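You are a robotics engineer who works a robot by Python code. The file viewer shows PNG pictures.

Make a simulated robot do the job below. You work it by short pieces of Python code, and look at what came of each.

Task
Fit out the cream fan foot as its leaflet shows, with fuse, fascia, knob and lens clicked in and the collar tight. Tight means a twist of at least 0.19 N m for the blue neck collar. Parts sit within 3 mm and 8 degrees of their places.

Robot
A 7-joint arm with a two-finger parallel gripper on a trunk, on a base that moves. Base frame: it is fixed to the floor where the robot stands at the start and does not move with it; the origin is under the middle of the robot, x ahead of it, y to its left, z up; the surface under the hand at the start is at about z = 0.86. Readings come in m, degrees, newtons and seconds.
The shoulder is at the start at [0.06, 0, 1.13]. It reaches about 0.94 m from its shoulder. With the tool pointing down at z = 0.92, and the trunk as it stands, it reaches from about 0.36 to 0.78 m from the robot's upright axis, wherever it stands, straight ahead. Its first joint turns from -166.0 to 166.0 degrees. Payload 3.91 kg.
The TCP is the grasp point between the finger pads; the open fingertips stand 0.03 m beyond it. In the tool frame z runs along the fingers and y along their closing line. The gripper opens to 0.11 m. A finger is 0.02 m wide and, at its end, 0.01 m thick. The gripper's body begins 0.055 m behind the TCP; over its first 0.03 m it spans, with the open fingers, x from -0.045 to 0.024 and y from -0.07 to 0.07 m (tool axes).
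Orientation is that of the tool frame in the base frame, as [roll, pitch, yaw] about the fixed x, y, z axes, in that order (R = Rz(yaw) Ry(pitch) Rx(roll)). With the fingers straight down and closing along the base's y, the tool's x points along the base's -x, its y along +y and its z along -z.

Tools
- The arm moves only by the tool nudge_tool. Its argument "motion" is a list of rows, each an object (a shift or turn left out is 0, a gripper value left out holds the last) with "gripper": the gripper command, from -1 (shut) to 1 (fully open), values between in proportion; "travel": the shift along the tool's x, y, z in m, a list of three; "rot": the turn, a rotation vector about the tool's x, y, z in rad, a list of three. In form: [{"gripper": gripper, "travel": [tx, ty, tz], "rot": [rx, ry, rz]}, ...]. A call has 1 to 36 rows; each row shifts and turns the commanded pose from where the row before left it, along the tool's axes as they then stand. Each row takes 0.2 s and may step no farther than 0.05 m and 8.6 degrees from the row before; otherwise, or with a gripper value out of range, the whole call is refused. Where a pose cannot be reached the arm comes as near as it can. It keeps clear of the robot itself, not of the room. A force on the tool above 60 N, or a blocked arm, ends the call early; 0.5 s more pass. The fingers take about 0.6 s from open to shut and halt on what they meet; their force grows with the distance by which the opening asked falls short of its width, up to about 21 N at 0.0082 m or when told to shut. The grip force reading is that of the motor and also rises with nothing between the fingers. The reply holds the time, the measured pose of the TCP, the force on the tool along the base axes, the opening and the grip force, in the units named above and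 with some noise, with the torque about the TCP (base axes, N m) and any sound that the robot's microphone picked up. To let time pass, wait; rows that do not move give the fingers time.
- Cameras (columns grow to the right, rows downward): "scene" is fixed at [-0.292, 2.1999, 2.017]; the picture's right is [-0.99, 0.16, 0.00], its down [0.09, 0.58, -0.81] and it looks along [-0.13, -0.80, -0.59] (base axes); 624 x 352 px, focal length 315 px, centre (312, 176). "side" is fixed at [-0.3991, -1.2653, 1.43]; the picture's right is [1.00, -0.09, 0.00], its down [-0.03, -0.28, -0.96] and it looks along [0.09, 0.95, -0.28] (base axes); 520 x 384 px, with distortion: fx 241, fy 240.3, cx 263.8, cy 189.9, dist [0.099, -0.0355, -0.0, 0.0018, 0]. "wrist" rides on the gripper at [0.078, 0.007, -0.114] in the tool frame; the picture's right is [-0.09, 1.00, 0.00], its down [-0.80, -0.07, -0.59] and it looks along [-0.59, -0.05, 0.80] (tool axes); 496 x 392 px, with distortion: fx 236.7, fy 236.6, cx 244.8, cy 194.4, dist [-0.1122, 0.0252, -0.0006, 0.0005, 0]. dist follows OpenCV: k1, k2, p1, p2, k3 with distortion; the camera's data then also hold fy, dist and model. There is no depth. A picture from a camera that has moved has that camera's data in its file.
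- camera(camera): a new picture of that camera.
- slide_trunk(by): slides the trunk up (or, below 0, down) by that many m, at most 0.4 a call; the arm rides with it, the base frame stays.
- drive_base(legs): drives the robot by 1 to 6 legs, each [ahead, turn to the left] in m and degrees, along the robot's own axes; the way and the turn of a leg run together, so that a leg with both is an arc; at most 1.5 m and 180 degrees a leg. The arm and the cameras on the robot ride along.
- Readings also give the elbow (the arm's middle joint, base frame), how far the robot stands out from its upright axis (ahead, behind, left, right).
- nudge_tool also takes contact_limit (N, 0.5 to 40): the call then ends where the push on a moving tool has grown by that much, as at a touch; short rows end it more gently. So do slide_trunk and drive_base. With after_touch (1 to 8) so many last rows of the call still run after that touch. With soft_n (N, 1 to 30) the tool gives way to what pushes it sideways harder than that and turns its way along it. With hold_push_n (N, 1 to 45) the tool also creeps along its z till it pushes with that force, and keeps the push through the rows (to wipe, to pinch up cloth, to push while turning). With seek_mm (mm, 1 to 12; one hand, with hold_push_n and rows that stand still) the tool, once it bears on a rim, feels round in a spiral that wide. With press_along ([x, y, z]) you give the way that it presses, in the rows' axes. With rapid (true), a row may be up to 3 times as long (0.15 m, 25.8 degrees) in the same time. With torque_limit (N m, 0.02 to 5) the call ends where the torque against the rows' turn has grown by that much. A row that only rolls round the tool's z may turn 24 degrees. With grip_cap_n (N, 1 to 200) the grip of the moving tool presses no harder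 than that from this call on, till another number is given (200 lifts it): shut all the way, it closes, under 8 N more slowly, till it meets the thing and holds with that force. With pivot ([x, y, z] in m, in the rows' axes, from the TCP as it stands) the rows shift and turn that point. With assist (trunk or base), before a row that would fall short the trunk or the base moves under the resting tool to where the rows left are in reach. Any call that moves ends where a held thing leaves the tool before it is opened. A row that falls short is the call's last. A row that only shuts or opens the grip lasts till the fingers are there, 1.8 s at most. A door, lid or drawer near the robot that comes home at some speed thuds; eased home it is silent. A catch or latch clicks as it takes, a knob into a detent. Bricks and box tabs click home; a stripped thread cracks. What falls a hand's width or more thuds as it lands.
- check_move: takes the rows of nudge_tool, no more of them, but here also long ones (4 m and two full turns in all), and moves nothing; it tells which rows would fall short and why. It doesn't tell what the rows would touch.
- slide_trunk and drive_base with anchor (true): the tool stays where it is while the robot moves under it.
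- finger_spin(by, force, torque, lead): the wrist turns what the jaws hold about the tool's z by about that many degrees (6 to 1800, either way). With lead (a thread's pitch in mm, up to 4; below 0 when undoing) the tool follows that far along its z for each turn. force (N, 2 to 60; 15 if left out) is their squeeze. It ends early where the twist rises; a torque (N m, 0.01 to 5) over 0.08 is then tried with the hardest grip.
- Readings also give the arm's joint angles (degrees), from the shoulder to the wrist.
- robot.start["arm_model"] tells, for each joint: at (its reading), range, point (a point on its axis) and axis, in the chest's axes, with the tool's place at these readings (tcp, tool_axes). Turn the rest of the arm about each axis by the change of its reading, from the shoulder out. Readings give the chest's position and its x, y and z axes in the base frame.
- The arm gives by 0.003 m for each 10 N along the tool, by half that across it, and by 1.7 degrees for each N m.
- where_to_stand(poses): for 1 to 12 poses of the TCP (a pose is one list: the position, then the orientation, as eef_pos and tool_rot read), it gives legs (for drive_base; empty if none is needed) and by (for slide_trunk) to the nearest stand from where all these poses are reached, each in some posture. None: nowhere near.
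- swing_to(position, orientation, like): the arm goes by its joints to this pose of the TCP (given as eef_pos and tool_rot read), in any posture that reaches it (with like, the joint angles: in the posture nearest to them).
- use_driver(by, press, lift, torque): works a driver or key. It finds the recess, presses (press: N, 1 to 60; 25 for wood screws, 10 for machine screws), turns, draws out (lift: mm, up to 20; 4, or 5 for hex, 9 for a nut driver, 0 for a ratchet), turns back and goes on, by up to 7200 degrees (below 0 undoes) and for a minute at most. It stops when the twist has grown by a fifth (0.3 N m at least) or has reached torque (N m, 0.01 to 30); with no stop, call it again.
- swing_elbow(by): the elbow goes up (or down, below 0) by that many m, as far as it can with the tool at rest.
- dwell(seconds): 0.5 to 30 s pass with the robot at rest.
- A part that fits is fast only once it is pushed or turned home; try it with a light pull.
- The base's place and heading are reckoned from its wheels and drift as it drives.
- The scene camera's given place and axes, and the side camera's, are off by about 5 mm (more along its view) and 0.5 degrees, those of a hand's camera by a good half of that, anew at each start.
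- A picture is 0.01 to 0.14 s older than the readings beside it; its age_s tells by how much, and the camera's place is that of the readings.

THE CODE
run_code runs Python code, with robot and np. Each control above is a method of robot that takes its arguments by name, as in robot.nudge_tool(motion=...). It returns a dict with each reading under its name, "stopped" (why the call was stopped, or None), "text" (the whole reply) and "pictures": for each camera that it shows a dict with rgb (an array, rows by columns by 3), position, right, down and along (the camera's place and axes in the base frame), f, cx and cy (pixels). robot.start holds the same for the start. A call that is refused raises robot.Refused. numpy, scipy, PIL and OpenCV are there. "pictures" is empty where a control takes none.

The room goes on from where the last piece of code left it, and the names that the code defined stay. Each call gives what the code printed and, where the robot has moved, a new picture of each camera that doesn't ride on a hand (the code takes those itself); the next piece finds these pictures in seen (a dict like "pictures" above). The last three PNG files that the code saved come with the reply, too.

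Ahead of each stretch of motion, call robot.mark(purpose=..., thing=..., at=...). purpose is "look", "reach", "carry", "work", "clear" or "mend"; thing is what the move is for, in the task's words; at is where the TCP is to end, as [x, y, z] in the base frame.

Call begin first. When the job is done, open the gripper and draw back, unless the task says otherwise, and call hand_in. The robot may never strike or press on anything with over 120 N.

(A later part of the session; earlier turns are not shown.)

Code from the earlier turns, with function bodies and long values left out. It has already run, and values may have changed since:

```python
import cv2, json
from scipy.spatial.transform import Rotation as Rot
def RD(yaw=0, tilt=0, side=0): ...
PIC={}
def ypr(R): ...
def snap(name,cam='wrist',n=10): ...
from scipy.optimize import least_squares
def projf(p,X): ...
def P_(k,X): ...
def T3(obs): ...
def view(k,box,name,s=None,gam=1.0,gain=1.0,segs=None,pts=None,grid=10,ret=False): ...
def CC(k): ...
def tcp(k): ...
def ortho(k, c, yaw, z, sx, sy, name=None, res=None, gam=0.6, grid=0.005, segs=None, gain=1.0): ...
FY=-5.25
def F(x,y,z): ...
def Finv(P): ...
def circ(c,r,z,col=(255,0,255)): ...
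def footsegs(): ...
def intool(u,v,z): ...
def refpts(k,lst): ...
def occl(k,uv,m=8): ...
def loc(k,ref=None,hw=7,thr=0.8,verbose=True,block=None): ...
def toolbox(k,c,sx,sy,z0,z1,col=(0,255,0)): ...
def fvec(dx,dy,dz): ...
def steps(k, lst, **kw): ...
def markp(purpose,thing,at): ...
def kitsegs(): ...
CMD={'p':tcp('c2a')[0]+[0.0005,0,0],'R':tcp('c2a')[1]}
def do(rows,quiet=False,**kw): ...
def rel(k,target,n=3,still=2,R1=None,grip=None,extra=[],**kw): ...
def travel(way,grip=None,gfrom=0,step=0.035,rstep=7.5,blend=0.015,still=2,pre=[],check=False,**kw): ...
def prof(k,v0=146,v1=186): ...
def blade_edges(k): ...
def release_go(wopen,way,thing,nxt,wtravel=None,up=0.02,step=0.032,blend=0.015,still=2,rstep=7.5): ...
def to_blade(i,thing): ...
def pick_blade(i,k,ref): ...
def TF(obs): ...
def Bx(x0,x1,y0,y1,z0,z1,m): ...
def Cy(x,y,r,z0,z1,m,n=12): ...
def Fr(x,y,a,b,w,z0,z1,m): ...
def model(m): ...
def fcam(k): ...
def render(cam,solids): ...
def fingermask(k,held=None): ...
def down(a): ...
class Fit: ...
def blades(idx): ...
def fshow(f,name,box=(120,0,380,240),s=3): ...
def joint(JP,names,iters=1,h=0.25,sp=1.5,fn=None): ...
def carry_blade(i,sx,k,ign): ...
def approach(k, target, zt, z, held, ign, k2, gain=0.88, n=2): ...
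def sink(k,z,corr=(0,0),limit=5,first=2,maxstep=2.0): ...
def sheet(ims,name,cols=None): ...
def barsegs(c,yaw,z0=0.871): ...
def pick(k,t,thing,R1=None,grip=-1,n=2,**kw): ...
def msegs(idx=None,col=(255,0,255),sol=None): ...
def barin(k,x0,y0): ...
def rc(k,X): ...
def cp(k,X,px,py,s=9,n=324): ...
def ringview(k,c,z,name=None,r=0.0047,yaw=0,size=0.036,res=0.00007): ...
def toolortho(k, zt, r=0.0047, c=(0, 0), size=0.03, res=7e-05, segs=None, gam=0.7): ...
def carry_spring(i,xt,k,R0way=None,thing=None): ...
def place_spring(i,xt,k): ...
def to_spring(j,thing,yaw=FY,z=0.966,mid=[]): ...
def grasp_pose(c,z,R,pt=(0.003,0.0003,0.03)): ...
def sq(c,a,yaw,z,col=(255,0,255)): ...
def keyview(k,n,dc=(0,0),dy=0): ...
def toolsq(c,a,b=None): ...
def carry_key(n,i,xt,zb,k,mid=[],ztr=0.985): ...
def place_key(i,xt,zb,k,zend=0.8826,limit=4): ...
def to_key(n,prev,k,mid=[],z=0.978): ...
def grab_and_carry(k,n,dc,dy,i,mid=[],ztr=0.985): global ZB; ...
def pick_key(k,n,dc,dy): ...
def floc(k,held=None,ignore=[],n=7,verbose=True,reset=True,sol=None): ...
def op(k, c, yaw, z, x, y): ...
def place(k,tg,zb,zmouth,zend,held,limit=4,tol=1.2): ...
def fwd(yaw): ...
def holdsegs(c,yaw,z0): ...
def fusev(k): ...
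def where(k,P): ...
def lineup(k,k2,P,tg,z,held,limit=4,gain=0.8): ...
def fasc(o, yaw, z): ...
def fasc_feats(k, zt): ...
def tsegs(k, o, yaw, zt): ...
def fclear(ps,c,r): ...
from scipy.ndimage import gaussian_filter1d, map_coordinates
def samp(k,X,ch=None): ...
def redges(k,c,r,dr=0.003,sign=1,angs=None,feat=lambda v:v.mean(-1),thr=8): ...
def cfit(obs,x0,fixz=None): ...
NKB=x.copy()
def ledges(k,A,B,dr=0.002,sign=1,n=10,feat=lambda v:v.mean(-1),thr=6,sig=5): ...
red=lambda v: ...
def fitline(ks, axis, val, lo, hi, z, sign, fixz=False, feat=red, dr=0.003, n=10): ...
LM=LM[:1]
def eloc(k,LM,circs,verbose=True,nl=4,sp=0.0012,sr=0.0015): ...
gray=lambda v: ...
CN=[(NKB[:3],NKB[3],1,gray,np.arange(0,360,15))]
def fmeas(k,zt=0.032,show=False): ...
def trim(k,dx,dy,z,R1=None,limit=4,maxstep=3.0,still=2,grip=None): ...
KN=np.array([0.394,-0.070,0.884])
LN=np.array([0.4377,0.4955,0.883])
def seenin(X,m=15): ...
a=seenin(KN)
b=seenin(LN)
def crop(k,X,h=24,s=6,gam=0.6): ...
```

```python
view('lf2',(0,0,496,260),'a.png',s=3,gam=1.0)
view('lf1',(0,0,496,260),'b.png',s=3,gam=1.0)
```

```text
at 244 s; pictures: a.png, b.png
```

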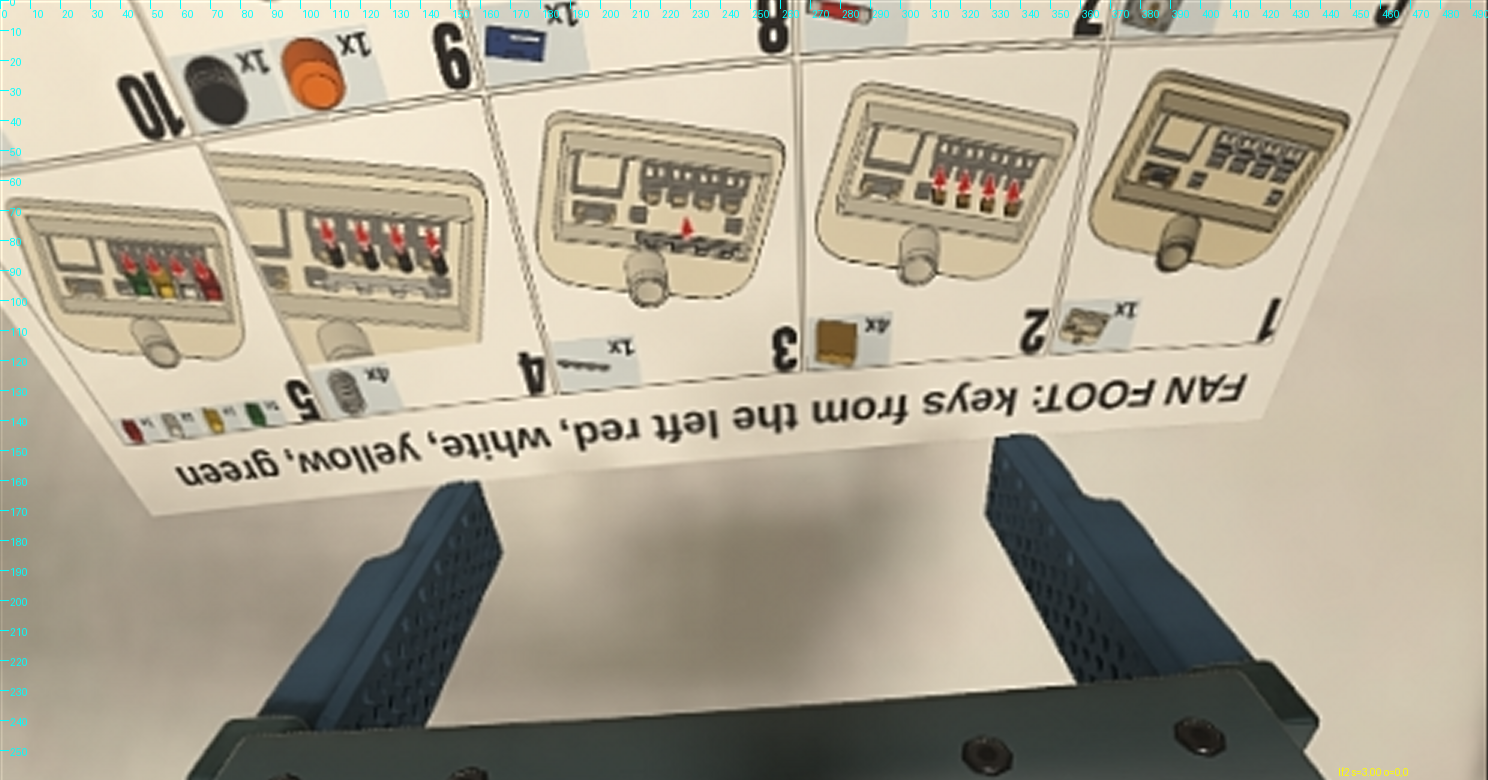

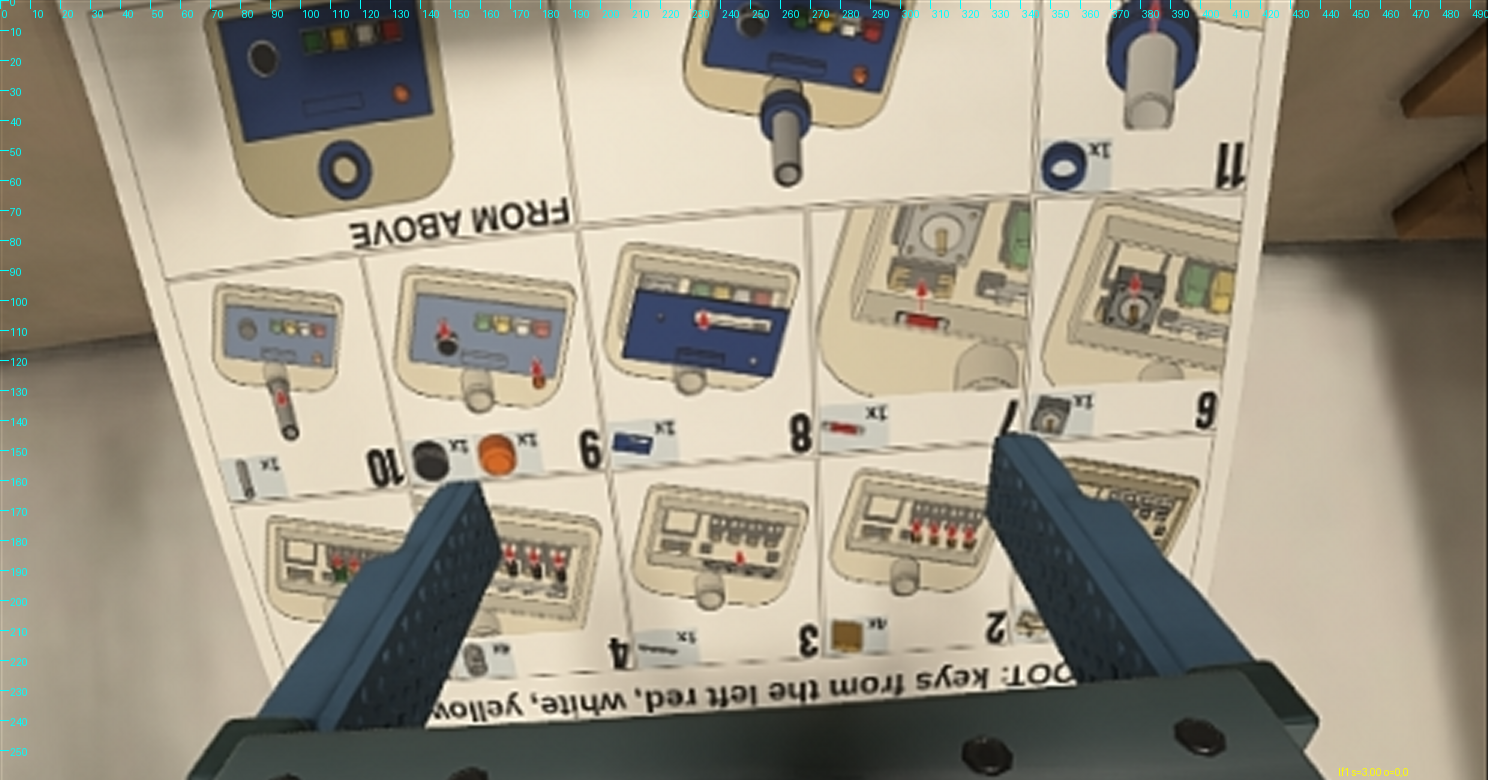

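```python
X=T3([('c2b',176.2,108.2),('c2a',188.8,103.8),('c3b',196.8,186.6),('p3b',79.5,95.0),('p3a',95.0,86.3)]);print(X)
X=X[0] if isinstance(X,tuple) else X
def cylsegs(c,prof): return sum([circ(c,r/1e3,z) for r,z in prof],[])
def crop2(k,X,segs,h=24,s=8,gam=0.7):
    u,v=P_(k,X);return view(k,(int(u)-h,int(v)-h,int(u)+h,int(v)+h),None,s=s,gam=gam,ret=True,grid=10,segs=segs)
sg=cylsegs(X,[(5.2,X[2]),(8.5,X[2]-0.003),(8.5,X[2]-0.009)])
sheet([crop2(k,X-[0,0,0.004],sg,22,8) for k in ['c2b','c3b','p3b','p3a']]+[crop2(k,X-[0,0,0.004],None,22,8) for k in ['c2b','c3b','p3b','p3a']],'a.png',4)
K=T3([('gb',121.0,222.0),('ga',132.5,211.5),('W0',102.6,134.8)]);print(K)
```

```text
(array([0.4375, 0.4966, 0.8868]), [0.0004, 0.0007, 0.0004, 0.0004, 0.0006])
(array([ 0.3927, -0.0705,  0.8836]), [0.0008, 0.0006, 0.0014])
at 244 s; pictures: a.png
```

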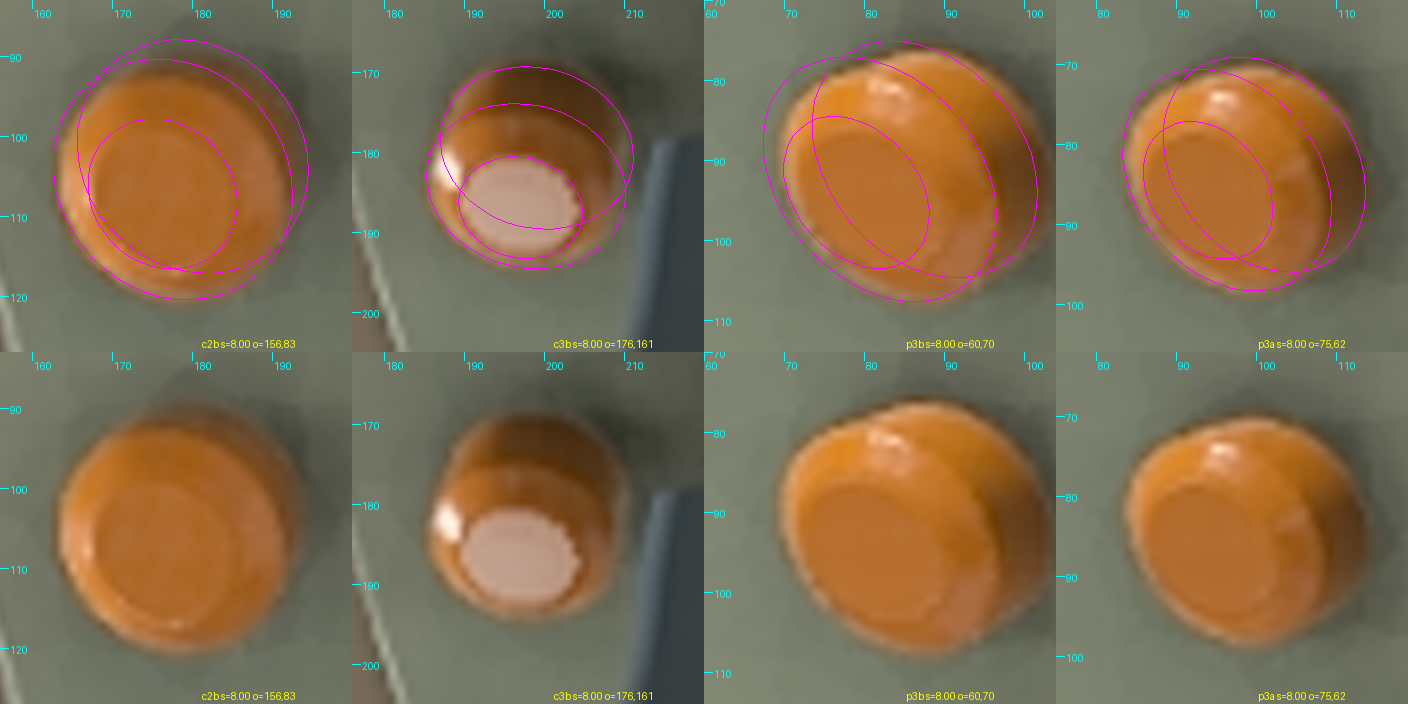

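```python
LN=X.copy()
way=[(np.array([0.53,0.39,0.975]),RD(FY)),(np.array([LN[0]+0.008,LN[1]-0.009,0.945]),RD(FY)),(np.array([LN[0],LN[1],0.9245]),RD(FY))]
r=release_go(0.024,way,'fascia','lens',wtravel=0.030,up=0.028,still=3)
snap('la');e,R=tcp('la');print(e,ypr(R))
view('la',(100,0,400,250),'a.png',s=3,gam=0.7,segs=cylsegs(LN,[(4.9,LN[2]),(8,LN[2]-0.0025),(8,0.877)]))
```

```text
opened 0.0244 [0.3, -0.1, 0.5]
t=248.7 pos=[0.4406 0.4971 0.9269] ypr=[-5.26 -0.11  0.07] F=[0.6, -0.1, 0.0] T=[-0.01, 0.0, -0.01] w=0.0303 grip=0.0 | act-cmd [3.1 0.5 2.4] [ 0.07  0.11 -0.01]
    mean force: [0.14, 0.39, 0.01]
[0.4404 0.4968 0.9272] [-5.3119 -0.1252  0.0305]
at 249 s; pictures: scene, side, a.png
```

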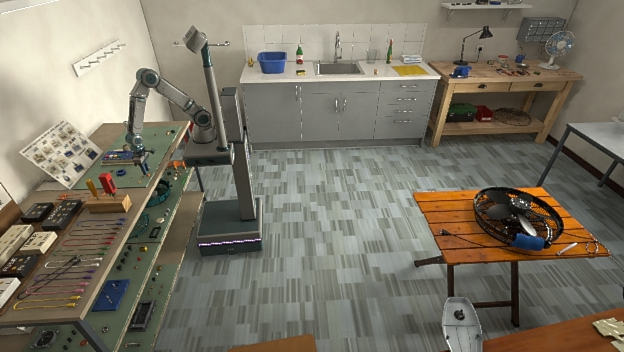

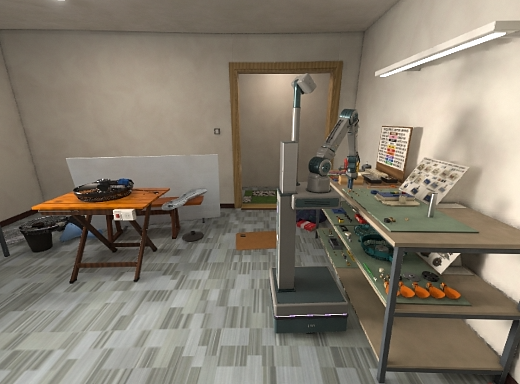

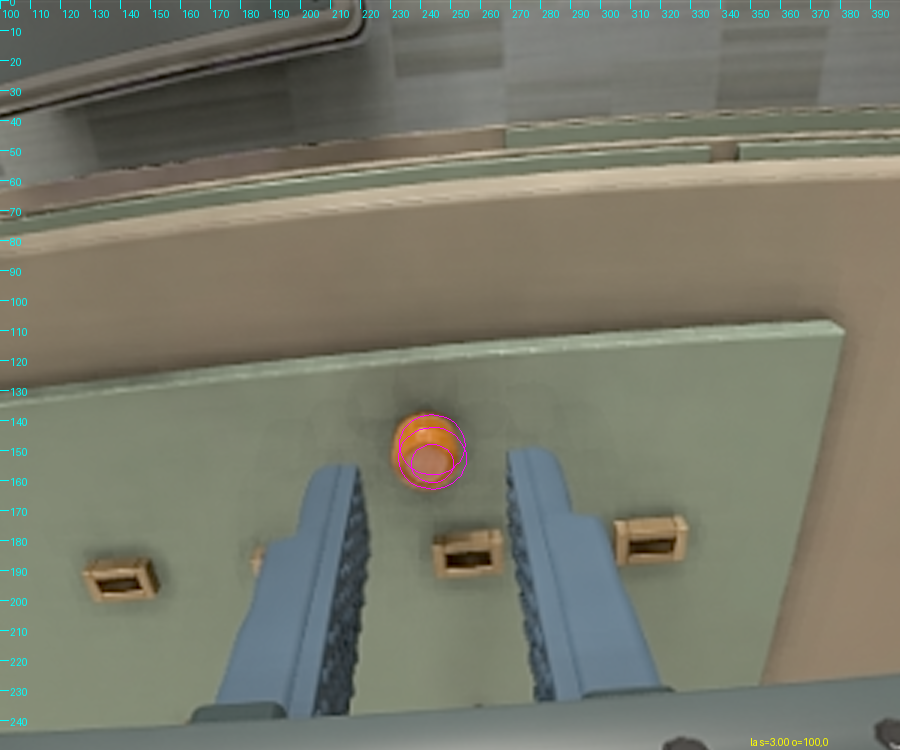

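```python
def hull(cam,c,prof,ax=None,n=72):
    t=np.arange(n)*2*np.pi/n;Rq=Rot.identity() if ax is None else ax
    X=np.concatenate([np.array(c)+Rq.apply(np.c_[r/1e3*np.cos(t),r/1e3*np.sin(t),np.full(n,z/1e3)]) for r,z in prof])
    return cv2.convexHull(projf(cam,X).astype(np.float32))
def siledges(k,H,feat,dr=3,thr=4,m=2,step=1.5):
    P=H[:,0].astype(float);P=np.r_[P,P[:1]];s=np.r_[0,np.cumsum(np.linalg.norm(np.diff(P,axis=0),axis=1))];ss=np.arange(0,s[-1],step)
    at=lambda q:np.c_[np.interp(q%s[-1],s,P[:,0]),np.interp(q%s[-1],s,P[:,1])]
    Q=at(ss);T=at(ss+1)-at(ss-1);N=np.c_[T[:,1],-T[:,0]];N/=np.linalg.norm(N,axis=1,keepdims=True);N*=np.sign(((Q-Q.mean(0))*N).sum(1))[:,None]
    rs=np.arange(-dr,dr,0.1);uv=(Q[:,None]+rs[None,:,None]*N[:,None]).astype(np.float32)
    f=feat(cv2.remap(PIC[k]['f32'].astype(np.float32),uv[...,0],uv[...,1],cv2.INTER_CUBIC,borderMode=cv2.BORDER_REPLICATE));g=-gaussian_filter1d(f,5,axis=1,order=1)*10;j=g.argmax(1)
    return [uv[i,j[i]] for i in range(len(Q)) if 2<j[i]<len(rs)-3 and g[i,j[i]]>thr and (m is None or not occl(k,uv[i,j[i]],m))]
def silfit(ks,mk,x0,feat,sd=None,m=2,thr=4,dr0=4):
    # mk(k,x) -> (centre, profile, axes); feat is high on the thing
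    x=np.array(x0,float);CAMS={k:CC(k) for k in ks};sd=np.full(len(x),1e3) if sd is None else np.array(sd,float)
    for it in range(4):
        ob={k:siledges(k,hull(CAMS[k],*mk(k,x)),feat,dr0 if it==0 else 2,thr,m) for k in ks}
        def rs(x):
            o=[]
            for k in ks:
                H=hull(CAMS[k],*mk(k,x));o+=[cv2.pointPolygonTest(H,(float(u),float(v)),True) for u,v in ob[k]]
            return np.array(o)
        def res(x): e=rs(x)/0.3;return np.r_[e/(1+(e/1.5)**2)**0.3,(x-x0)/sd]
        def jac(x): return np.array([(res(x+d)-res(x-d))/0.1 for d in np.eye(len(x))*0.05]).T
        x=least_squares(res,x,jac=jac).x
    print('silfit',x.round(2),'n',{k:len(ob[k]) for k in ks},'med',np.median(np.abs(rs(x))).round(2));return x
orange=lambda v:v[...,0]-v[...,2]
LP=lambda r=8.0,h=9.8:[(4.9,0),(r,-2.5),(r,-h)]
x=silfit(['la'],lambda k,x:(np.r_[x[:2]/1e3,0.8868],LP(x[2],x[3]),None),[LN[0]*1e3,LN[1]*1e3,8,9.8],orange)
LN=np.r_[x[:2]/1e3,0.8868];print(LN-tcp('la')[0])
sheet([crop2('la',LN-[0,0,0.004],cylsegs(LN,[(r_,LN[2]+z/1e3) for r_,z in LP(x[2],x[3])]),22,10),crop2('la',LN-[0,0,0.004],None,22,10)],'a.png',2)
```

```text
silfit [437.5  494.92   7.64  11.96] n {'la': 51} med 0.1
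[-0.0029 -0.0019 -0.0404]
at 249 s; pictures: a.png
```

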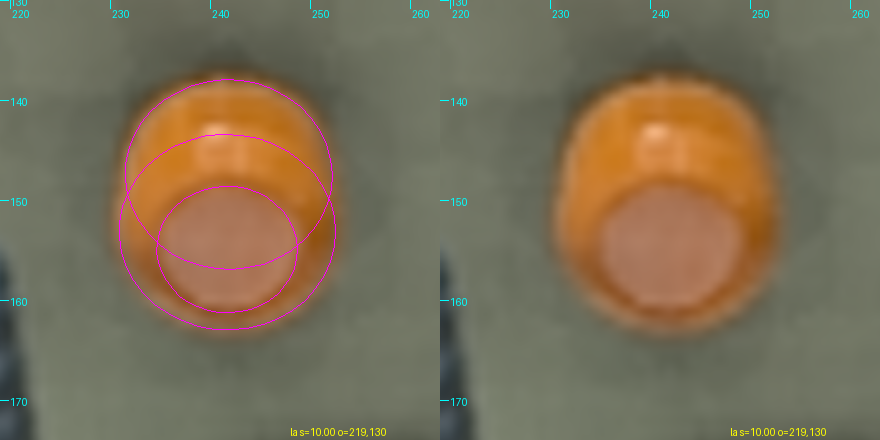

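```python
for k in ['c3b','p3a','p3b']: silfit([k],lambda k,x:(np.r_[x[:2]/1e3,0.8868],LP(x[2],x[3]),None),[LN[0]*1e3,496.6,8,9.8],orange)
t=np.r_[LN[:2],0.9085]-fvec(0,0.2,0)
r=pick('la',t,'lens',R1=RD(FY))
snap('lb');e,R=tcp('lb');print(e,ypr(R))
def inhand(k,prof,z0,feat,x0=(0,0.2),m=1,thr=4,sd=None):
    e,R=tcp(k);Rq=R*Rot.from_euler('x',180,degrees=True)
    x=silfit([k],lambda k,x:(e+R.apply([x[0]/1e3,x[1]/1e3,z0]),prof,Rq),list(x0),feat,m=m,thr=thr,sd=sd)
    return x,sum([[(e+R.apply(s),col) for s,col in circ(x/1e3,r_/1e3,z0-z/1e3)] for r_,z in prof],[])
x,sg=inhand('lb',LP(7.8,11),e[2]-0.8868,orange)
sheet([view('lb',(205,130,285,200),None,s=7,gam=0.7,segs=s_,ret=True) for s_ in (sg,None)],'a.png',2)
```

```text
silfit [437.31 496.75   8.04  10.66] n {'c3b': 33} med 0.11
silfit [437.89 496.57   7.87  10.62] n {'p3a': 61} med 0.1
silfit [438.1  497.54   7.84  10.52] n {'p3b': 68} med 0.1
shift [ -3.   -2.1 -18.7]
t=250.2 pos=[0.4383 0.4934 0.9083] ypr=[-5.23 -0.1   0.12] F=[0.4, 0.3, -0.5] T=[0.0, -0.02, 0.02] w=0.0145 grip=21.4 | act-cmd [ 2.6 -1.3  1.6] [ 0.14  0.2  -0.04]
    mean force: [0.21, 0.11, 0.05]
[0.4379 0.4934 0.9081] [-5.2633 -0.1188  0.1391]
silfit [0.79 0.06] n {'lb': 30} med 0.14
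at 250 s; pictures: scene, side, a.png
```

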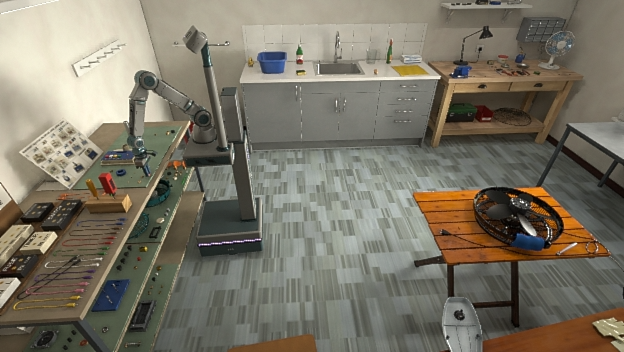

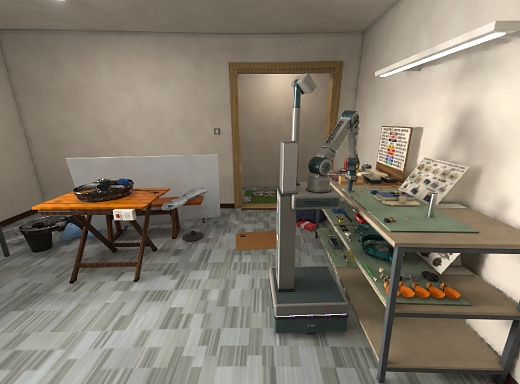

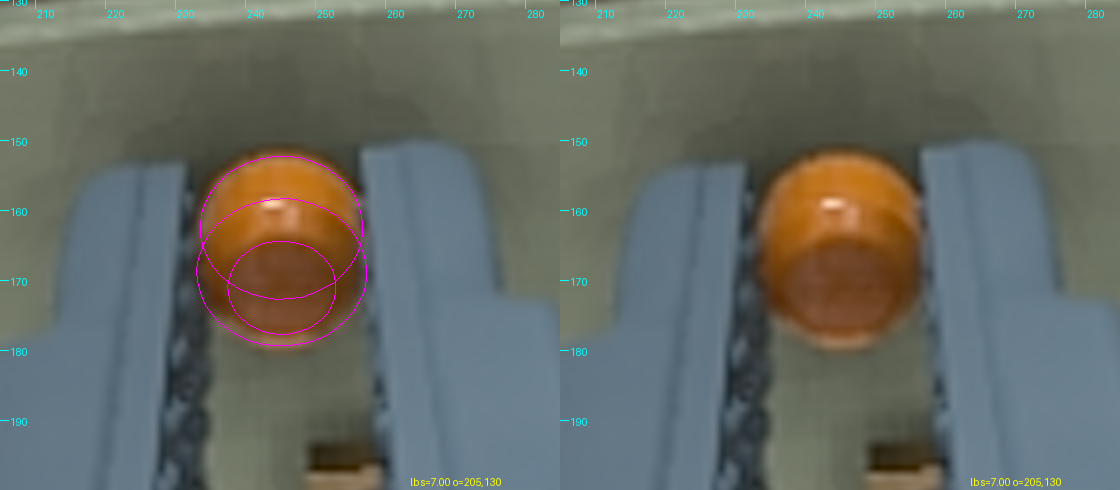

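```python
e0=CMD['p'].copy();tg=F(38.95+0.8,-29.9,0.9615)
markp('carry','lens',F(39.7,-29.9,0.9435))
way=[(e0+[0,0,0.025],CMD['R']),(e0+[0.05,-0.045,0.068],RD(FY)),(tg+[-0.02,0.018,0.018],RD(FY)),(tg,RD(FY))]
r=travel(way,step=0.034,blend=0.015,still=3)
snap('lc');e,R=tcp('lc');print(Finv(e),ypr(R))
view('lc',(0,0,496,250),'a.png',s=3,gam=0.7,segs=circ(F(38.95,-29.8,0),0.0052,0.9113)+circ(NKB[:3],NKB[3],NKB[2]))
```

```text
t=253.7 pos=[0.7225 0.2394 0.9614] ypr=[-5.32 -0.07  0.06] F=[-0.4, -0.3, -0.8] T=[0.01, 0.02, 0.06] w=0.0145 grip=21.2 | act-cmd [-1.5  0.6 -0.1] [ 0.06  0.07 -0.07]
    mean force: [-0.19, 0.04, -0.36]
[ 38.1816 -29.7765   0.961 ] [-5.4313 -0.0445  0.0065]
at 254 s; pictures: scene, side, a.png
```

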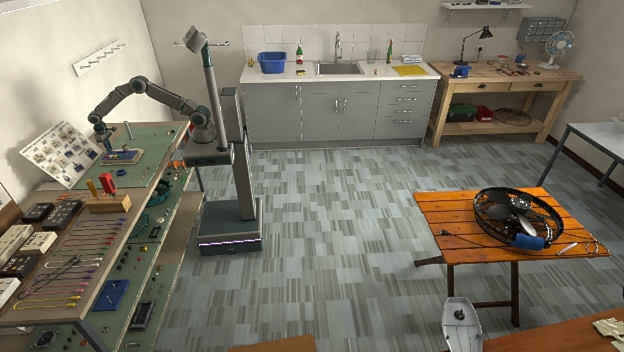

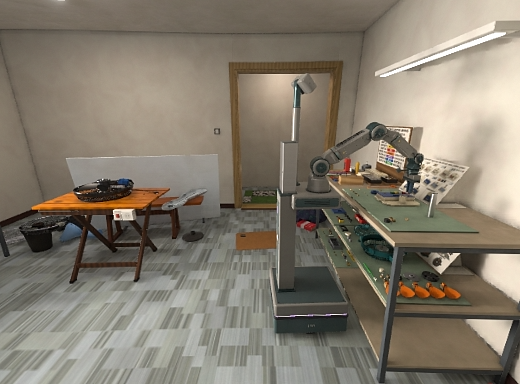

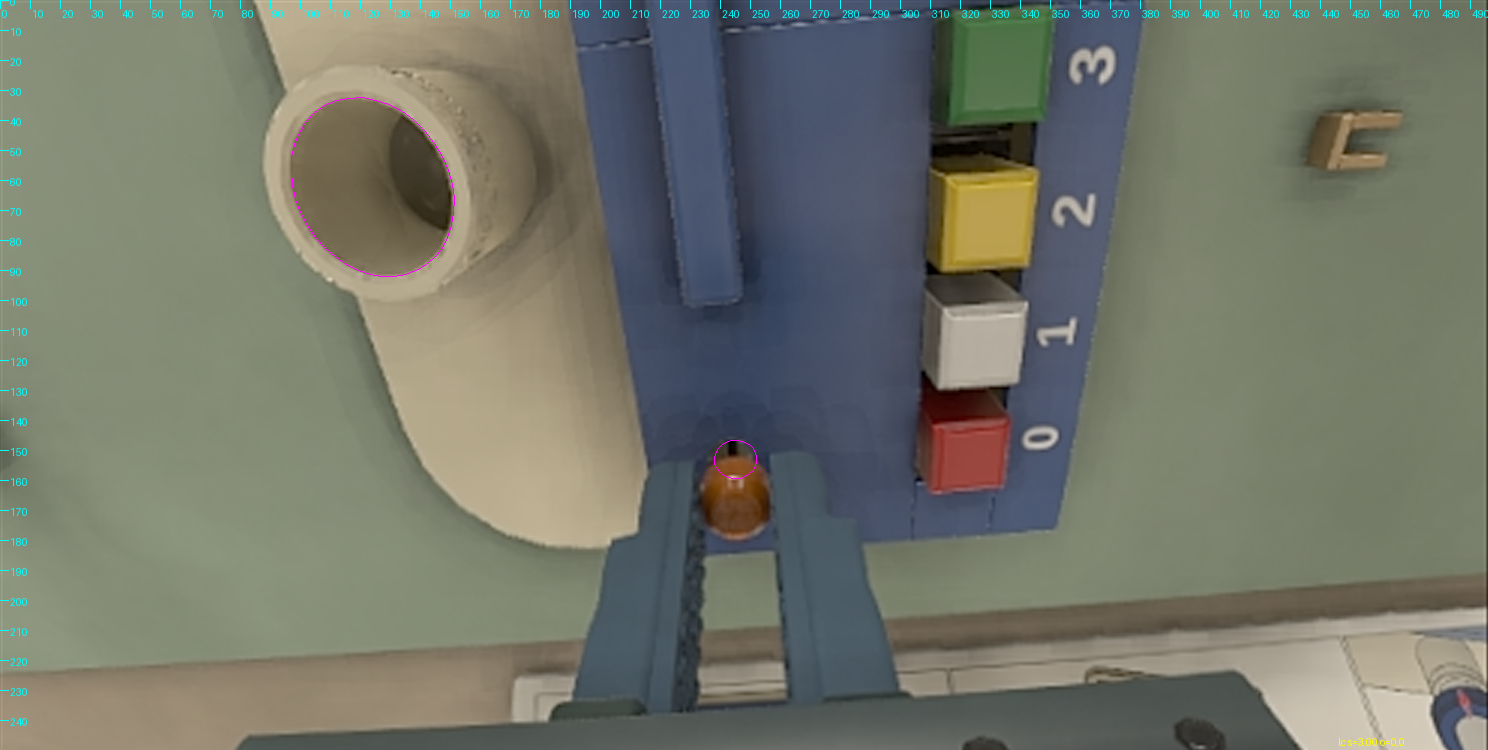

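```python
bl=lambda v:v[...,2]-v[...,0]
LM0=list(LM)
LM=LM0+[fitline(['s4a','s3b','lc'][:2]+['kwc','bc'],1,-125.0,5,25,0.88193,1,fixz=True,n=6)]
LF=[(1,-50.85,-115,-45,0.9113,-1,gray),(1,-50.85,-10,35,0.9113,-1,gray),(1,54.72,-115,-45,0.9113,-1,bl),(1,54.72,-20,55,0.9113,-1,bl)]
def inpic(k,L):
    o=[]
    for l in L:
        ax,v,lo,hi,z=l[:5];q=np.linspace(lo,hi,15);uv=np.array([P_(k,F(v,t,z) if ax==0 else F(t,v,z)) for t in q]);ok=[4<u<491 and 4<w<240 and not occl(k,(u,w),4) for u,w in uv]
        if sum(ok)>=4: o.append((ax,v,q[ok].min(),q[ok].max())+l[4:])
    return o
eloc('lc',inpic('lc',LM+LF),CN);eloc('gh',inpic('gh',LM+LF),CN)
fitline(['lc'],0,67,-5,50,0.9113,-1,fixz=True,feat=bl)
LH=F(38.95,-29.8,0.9113)
sheet([ortho(k,LH,FY,0.9113,0.024,0.024,None,res=0.00005,segs=s_,gam=0.6) for k,s_ in [('lc',circ(LH,0.0052,0.9113)),('lc',None),('gh',circ(LH,0.0052,0.9113))]],'a.png',3)
e,R=tcp('lc');x,sg=inhand('lc',LP(7.8,11),0.0213,orange)
```

```text
edge 1 [-125.03  881.93] 20 0.1 {'s4a': 0.04, 'bc': -0.11, 's3b': -0.08, 'kwc': -0.01}
eloc lc: n=82 med=0.10 corr [0.22 0.43 0.5 ] [0.07 0.09 0.14] sd [0.22 0.17 0.09] foot [ 38.2007 -29.0126   0.9614] [-5.29 -0.13  0.08]
    {0: 0.08, 1: -0.1, 2: -0.03, 3: -0.03, 4: 0.05, 5: -0.1, 6: 0.02, 7: -0.07, 8: -0.2, 9: 0.2, 100: -0.03}
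eloc gh: n=90 med=0.10 corr [ 0.41 -0.01  0.04] [-0.    0.    0.19] sd [0.18 0.14 0.1 ] foot [-29.1818 -30.1942   0.9433] [-5.27  0.12  0.08]
    {0: 0.02, 1: -0.1, 2: -0.05, 3: 0.1, 4: 0.0, 5: 0.0, 6: -0.07, 7: -0.45, 8: -0.03, 9: 0.08, 10: 0.0, 100: -0.0}
edge 0 [ 66.75 911.3 ] 7 0.2 {'lc': 0.0}
silfit [0.71 0.07] n {'lc': 31} med 0.16
at 254 s; pictures: a.png
```

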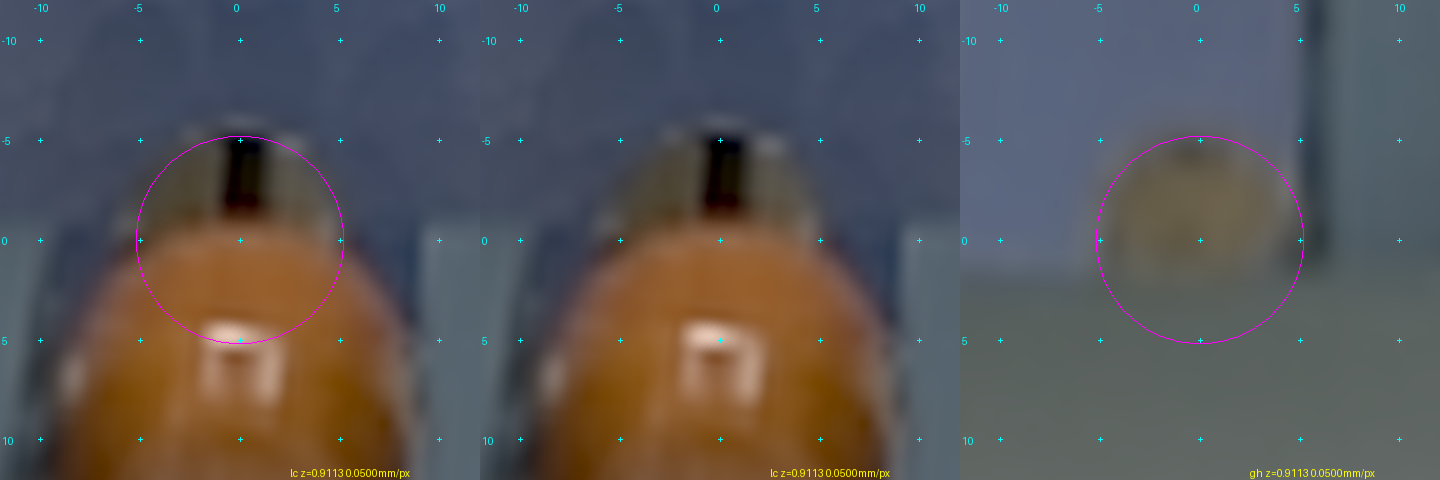

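```python
PL=np.array([0.0007,0.0001,0.0371]);q=where('lc',PL);print(q);d=(np.array([39.0,-30.1])-q[:2])*0.8
r=trim('lc',d[0],d[1],0.9510,RD(FY))
snap('ld');eloc('ld',inpic('ld',LM+LF),CN);q=where('ld',PL);print(q,q[:2]-[39.0,-30.1])
```

```text
[ 37.4122 -28.8683   0.9243]
t=255.3 pos=[0.7244 0.2377 0.9512] ypr=[-5.29 -0.14  0.1 ] F=[-0.2, 0.3, 0.6] T=[-0.02, 0.03, 0.02] w=0.0145 grip=20.7 | act-cmd [-0.3 -0.1  0.1] [ 0.16  0.25 -0.07]
    mean force: [-0.09, 0.38, 0.11]
eloc ld: n=81 med=0.09 corr [-0.18  0.49  0.49] [0.02 0.04 0.09] sd [0.2  0.16 0.08] foot [ 40.1165 -30.3434   0.9511] [-5.29 -0.23  0.1 ]
    {0: 0.05, 1: 0.03, 2: -0.07, 3: -0.07, 4: -0.04, 5: 0.18, 6: -0.02, 7: -0.08, 8: -0.21, 9: 0.07, 100: -0.0}
[ 39.2592 -30.1905   0.914 ] [ 0.2592 -0.0905]
at 255 s; pictures: scene, side
```

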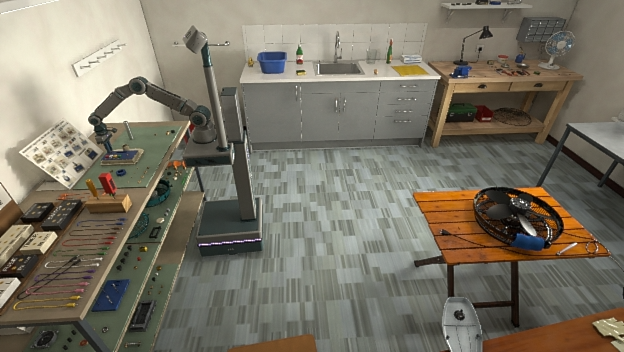

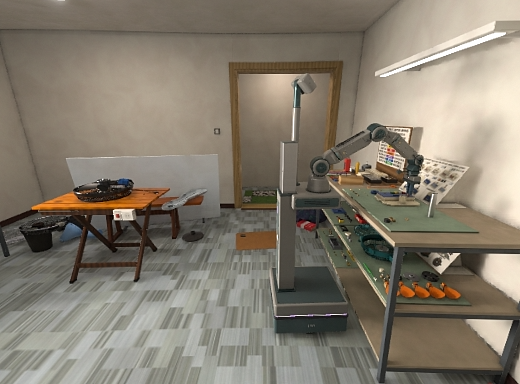

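```python
markp('work','lens',F(39.8,-30.2,0.9433))
r=steps('ld',[(-0.1,0,-0.8)]+[(0,0,-1)]*9+[(0,0,0)]*2,contact_limit=7)
snap('le');eloc('le',inpic('le',LM+LF),CN);q=where('le',PL);print(q,q[:2]-[39.0,-30.1]);x,sg=inhand('le',LP(7.8,11),0.0213,orange)
sheet([view(k,(205,130,285,200),None,s=6,gam=0.7,ret=True) for k in ('ld','le')],'a.png',2)
```

```text
t=257.8 pos=[0.723  0.2387 0.9459] ypr=[-5.26 -0.03  0.02] F=[-3.1, 0.1, 1.1] T=[0.03, 0.11, 0.02] w=0.0145 grip=20.7 | act-cmd [-1.5  0.9  4.6] [ 0.04  0.08 -0.02]
    heard: snap
    stopped in row 10: the force on the tool changed by as much as was asked; the commanded pose now lies on the row's line, as far along as the tool got
eloc le: n=81 med=0.06 corr [-0.11 -0.51  0.37] [-0.02  0.05  0.08] sd [0.19 0.15 0.08] foot [ 38.5266 -30.2733   0.9462] [-5.24 -0.12  0.02]
    {0: 0.02, 1: -0.03, 2: -0.06, 3: -0.05, 4: -0.05, 5: 0.15, 6: 0.0, 7: 0.0, 8: -0.16, 9: 0.11, 100: -0.01}
[ 37.7491 -30.1682   0.9091] [-1.2509 -0.0682]
silfit [0.77 0.12] n {'le': 29} med 0.1
at 258 s; pictures: scene, side, a.png
```

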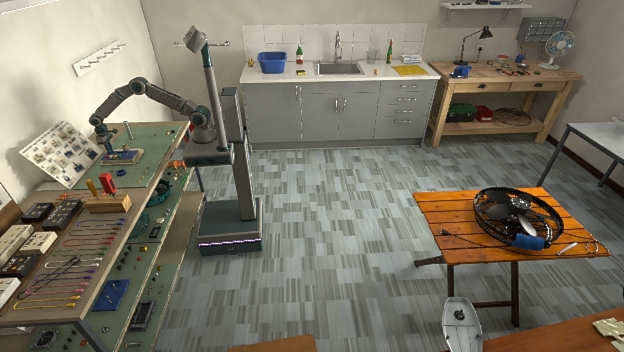

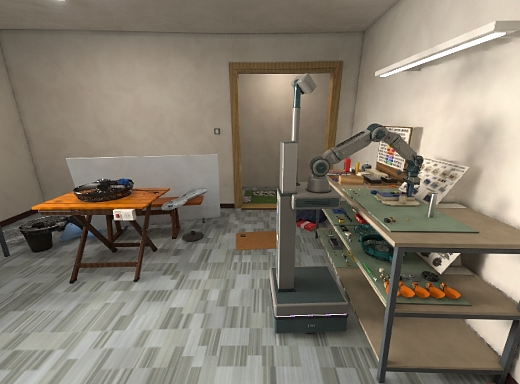

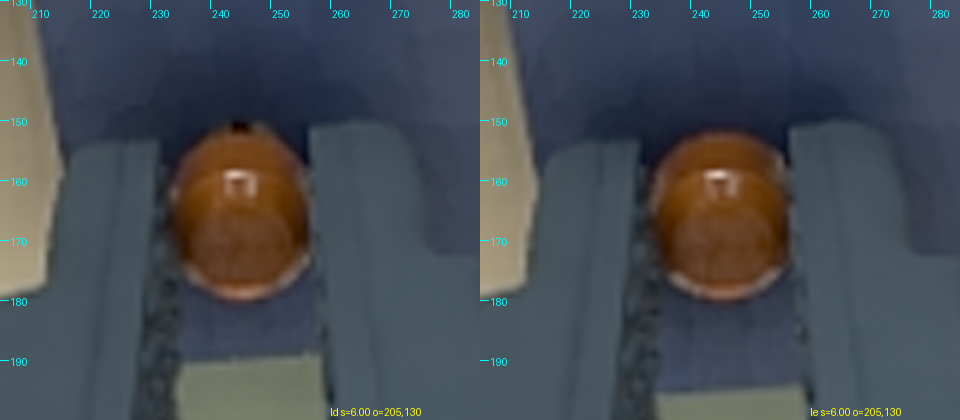

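```python
r=steps('le',[(-0.7,0,-0.8)]+[(0,0,-0.9)]*6+[(0,0,0)]*2,contact_limit=12)
snap('lf');eloc('lf',inpic('lf',LM+LF),CN);q=where('lf',PL);print(q,q[:2]-[39.0,-30.1]);x,sg=inhand('lf',LP(7.8,11),0.0213,orange)
sheet([view(k,(205,130,285,200),None,s=6,gam=0.7,ret=True) for k in ('le','lf')],'a.png',2)
```

```text
t=259.9 pos=[0.723  0.2387 0.9458] ypr=[-5.26  0.01  0.11] F=[-3.5, 0.5, 2.4] T=[0.03, 0.08, 0.01] w=0.0145 grip=21.2 | act-cmd [ 0.7 -0.   6.1] [ 0.12  0.02 -0.01]
    stopped in row 8: the force on the tool changed by as much as was asked; the commanded pose now lies on the row's line, as far along as the tool got
eloc lf: n=81 med=0.10 corr [-0.1  -0.46  0.32] [-0.02  0.07  0.07] sd [0.19 0.15 0.08] foot [ 38.5428 -30.188    0.9461] [-5.25 -0.06  0.09]
    {0: 0.1, 1: 0.0, 2: -0.07, 3: -0.03, 4: -0.08, 5: 0.1, 6: -0.03, 7: -0.03, 8: -0.15, 9: 0.13, 100: -0.05}
[ 37.7972 -30.0312   0.909 ] [-1.2028  0.0688]
silfit [0.77 0.06] n {'lf': 30} med 0.11
at 260 s; pictures: scene, side, a.png
```

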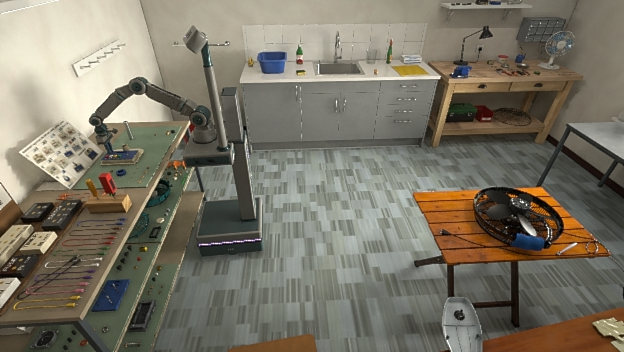

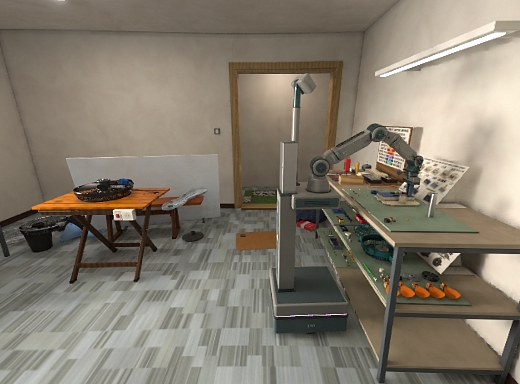

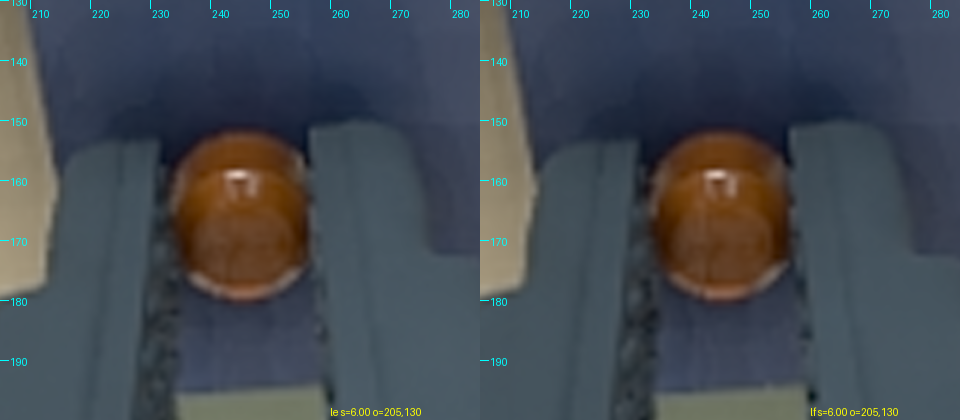

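```python
r=steps('lf',[(-0.7,0,0.9),(0,0,0.9),(0,0,0.7)]+[(0,0,0)]*3,contact_limit=8)
snap('lg');eloc('lg',inpic('lg',LM+LF),CN);x,sg=inhand('lg',LP(7.8,11),0.0236,orange)
```

```text
t=261.2 pos=[0.723  0.2387 0.9459] ypr=[-5.26  0.02  0.1 ] F=[-2.0, 0.1, -4.6] T=[0.05, 0.01, 0.01] w=0.0145 grip=21.0 | act-cmd [ 0.7 -0.  -2.4] [ 0.08  0.   -0.01]
    mean force: [-1.02, -0.11, -4.87]
eloc lg: n=81 med=0.10 corr [-0.06 -0.55  0.29] [-0.01  0.07  0.08] sd [0.19 0.15 0.08] foot [ 38.5266 -30.1839   0.9461] [-5.24 -0.04  0.09]
    {0: 0.1, 1: 0.0, 2: -0.07, 3: -0.08, 4: -0.08, 5: 0.17, 6: -0.01, 7: -0.05, 8: -0.15, 9: 0.1, 100: -0.04}
silfit [-0.42 -0.08] n {'lg': 30} med 0.2
at 261 s; pictures: scene, side
```

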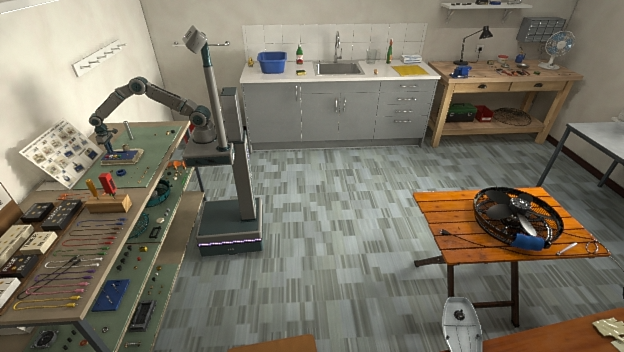

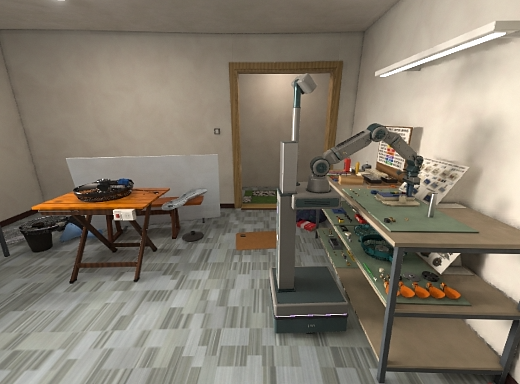

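```python
dark=lambda v:-(v[...,1]*1.5-v[...,2]*0.5)
KP=lambda r,h:[(r-0.7,0),(r,-0.7),(r,-h)]
for k in ['ga','gb']:
    xk=silfit([k],lambda k,x:(np.r_[x[:2]/1e3,0.871+x[3]/1e3],KP(x[2],x[3]),None),[393,-70.5,14.5,14],dark,dr0=5)
KN=np.r_[xk[:2]/1e3,0.871+xk[3]/1e3]
sheet([crop2('gb',KN-[0,0,0.007],cylsegs(KN,[(r_,KN[2]+z/1e3) for r_,z in KP(xk[2],xk[3])]),30,7),crop2('gb',KN-[0,0,0.007],None,30,7)],'a.png',2)
```

```text
silfit [395.21 -68.41  15.1   15.74] n {'ga': 81} med 0.11
silfit [396.25 -67.93  15.15  15.44] n {'gb': 87} med 0.11
at 261 s; pictures: a.png
```

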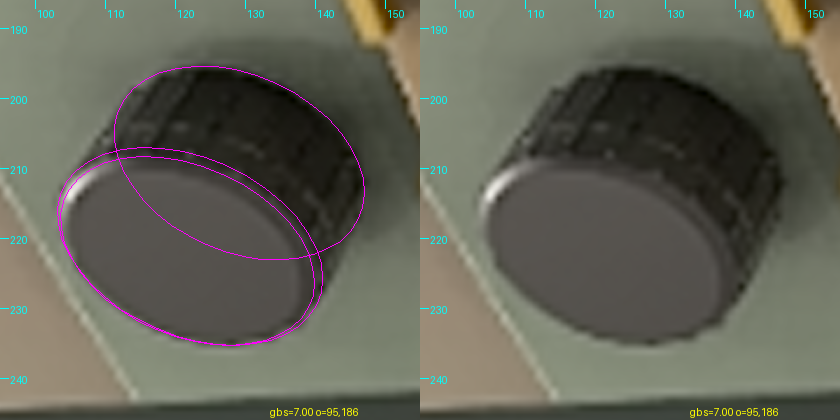

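```python
KN=np.array([0.3957,-0.0682,0.8867])
way=[(np.array([0.62,0.15,0.987]),RD(FY)),(np.array([0.47,0.0,0.975]),RD(FY)),(KN*[1,1,0]+[0.008,0.008,0.943],RD(FY)),(KN*[1,1,0]+[0,0,0.9235],RD(FY))]
r=release_go(0.026,way,'lens','knob',wtravel=0.046,up=0.036,still=3)
snap('na');e,R=tcp('na');print(e,ypr(R))
xk=silfit(['na'],lambda k,x:(np.r_[x[:2]/1e3,0.871+x[3]/1e3],KP(x[2],x[3]),None),[395.7,-68.2,15.1,15.7],dark,dr0=6)
KN=np.r_[xk[:2]/1e3,0.871+xk[3]/1e3]
view('na',(150,80,350,240),'a.png',s=4,gam=0.7,segs=cylsegs(KN,[(r_,KN[2]+z/1e3) for r_,z in KP(xk[2],xk[3])]))
```

```text
opened 0.0259 [0.7, -0.4, -0.8]
t=266.3 pos=[ 0.3981 -0.0684  0.9223] ypr=[-5.2   0.09  0.05] F=[-0.6, -0.9, 0.6] T=[-0.03, 0.0, 0.0] w=0.0459 grip=0.0 | act-cmd [ 2.4 -0.2 -1.2] [ 0.05 -0.09  0.05]
    mean force: [-0.29, -0.13, 0.0]
[ 0.3973 -0.0687  0.9229] [-5.2926  0.077   0.0042]
silfit [394.83 -70.53  15.07  14.92] n {'na': 91} med 0.19
at 266 s; pictures: scene, side, a.png
```

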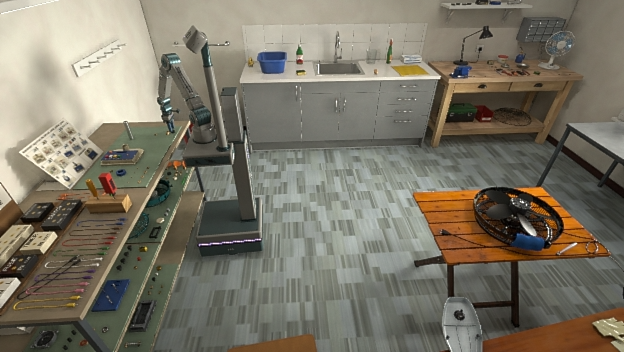

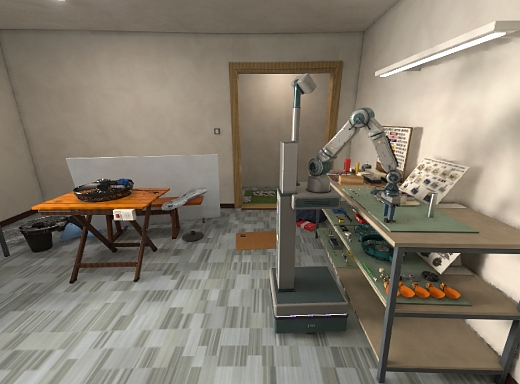

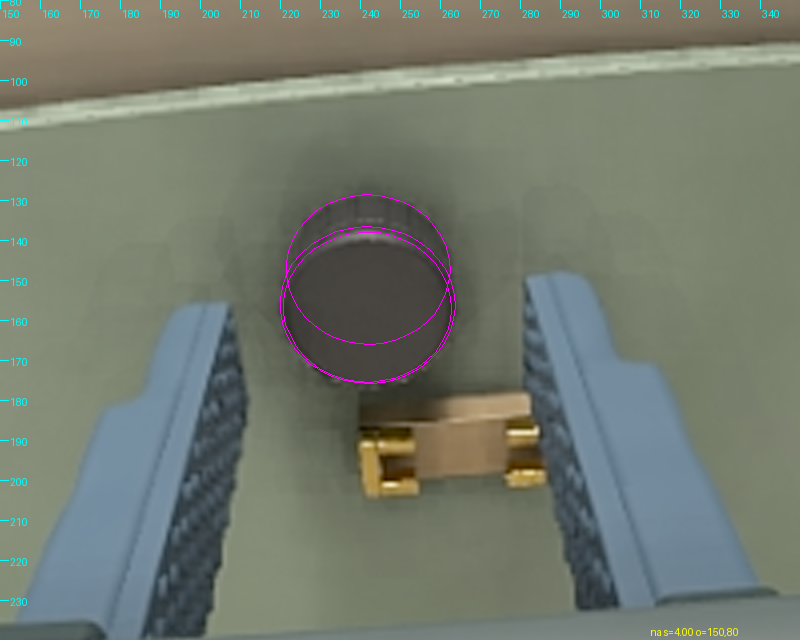

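```python
t=np.r_[KN[:2],0.9050]-fvec(0,0.2,0)
r=pick('na',t,'knob',R1=RD(FY))
snap('nb');e,R=tcp('nb');print(e,ypr(R))
sheet([toolortho('nb',zt,r=0.0145,c=(0,0.0002),size=0.044,res=0.0001) for zt in (0.0185,0.034)],'a.png',2)
```

```text
shift [ -2.5  -2.  -17.9]
t=268.2 pos=[ 0.3945 -0.0711  0.9057] ypr=[-5.19  0.07  0.1 ] F=[0.2, -0.6, 0.2] T=[-0.03, 0.01, 0.01] w=0.0288 grip=21.1 | act-cmd [ 0.5 -0.8  0.5] [ 0.09 -0.13  0.  ]
    mean force: [0.08, -0.2, 0.07]
[ 0.395  -0.0703  0.906 ] [-5.2821  0.0347  0.1043]
at 268 s; pictures: scene, side, a.png
```

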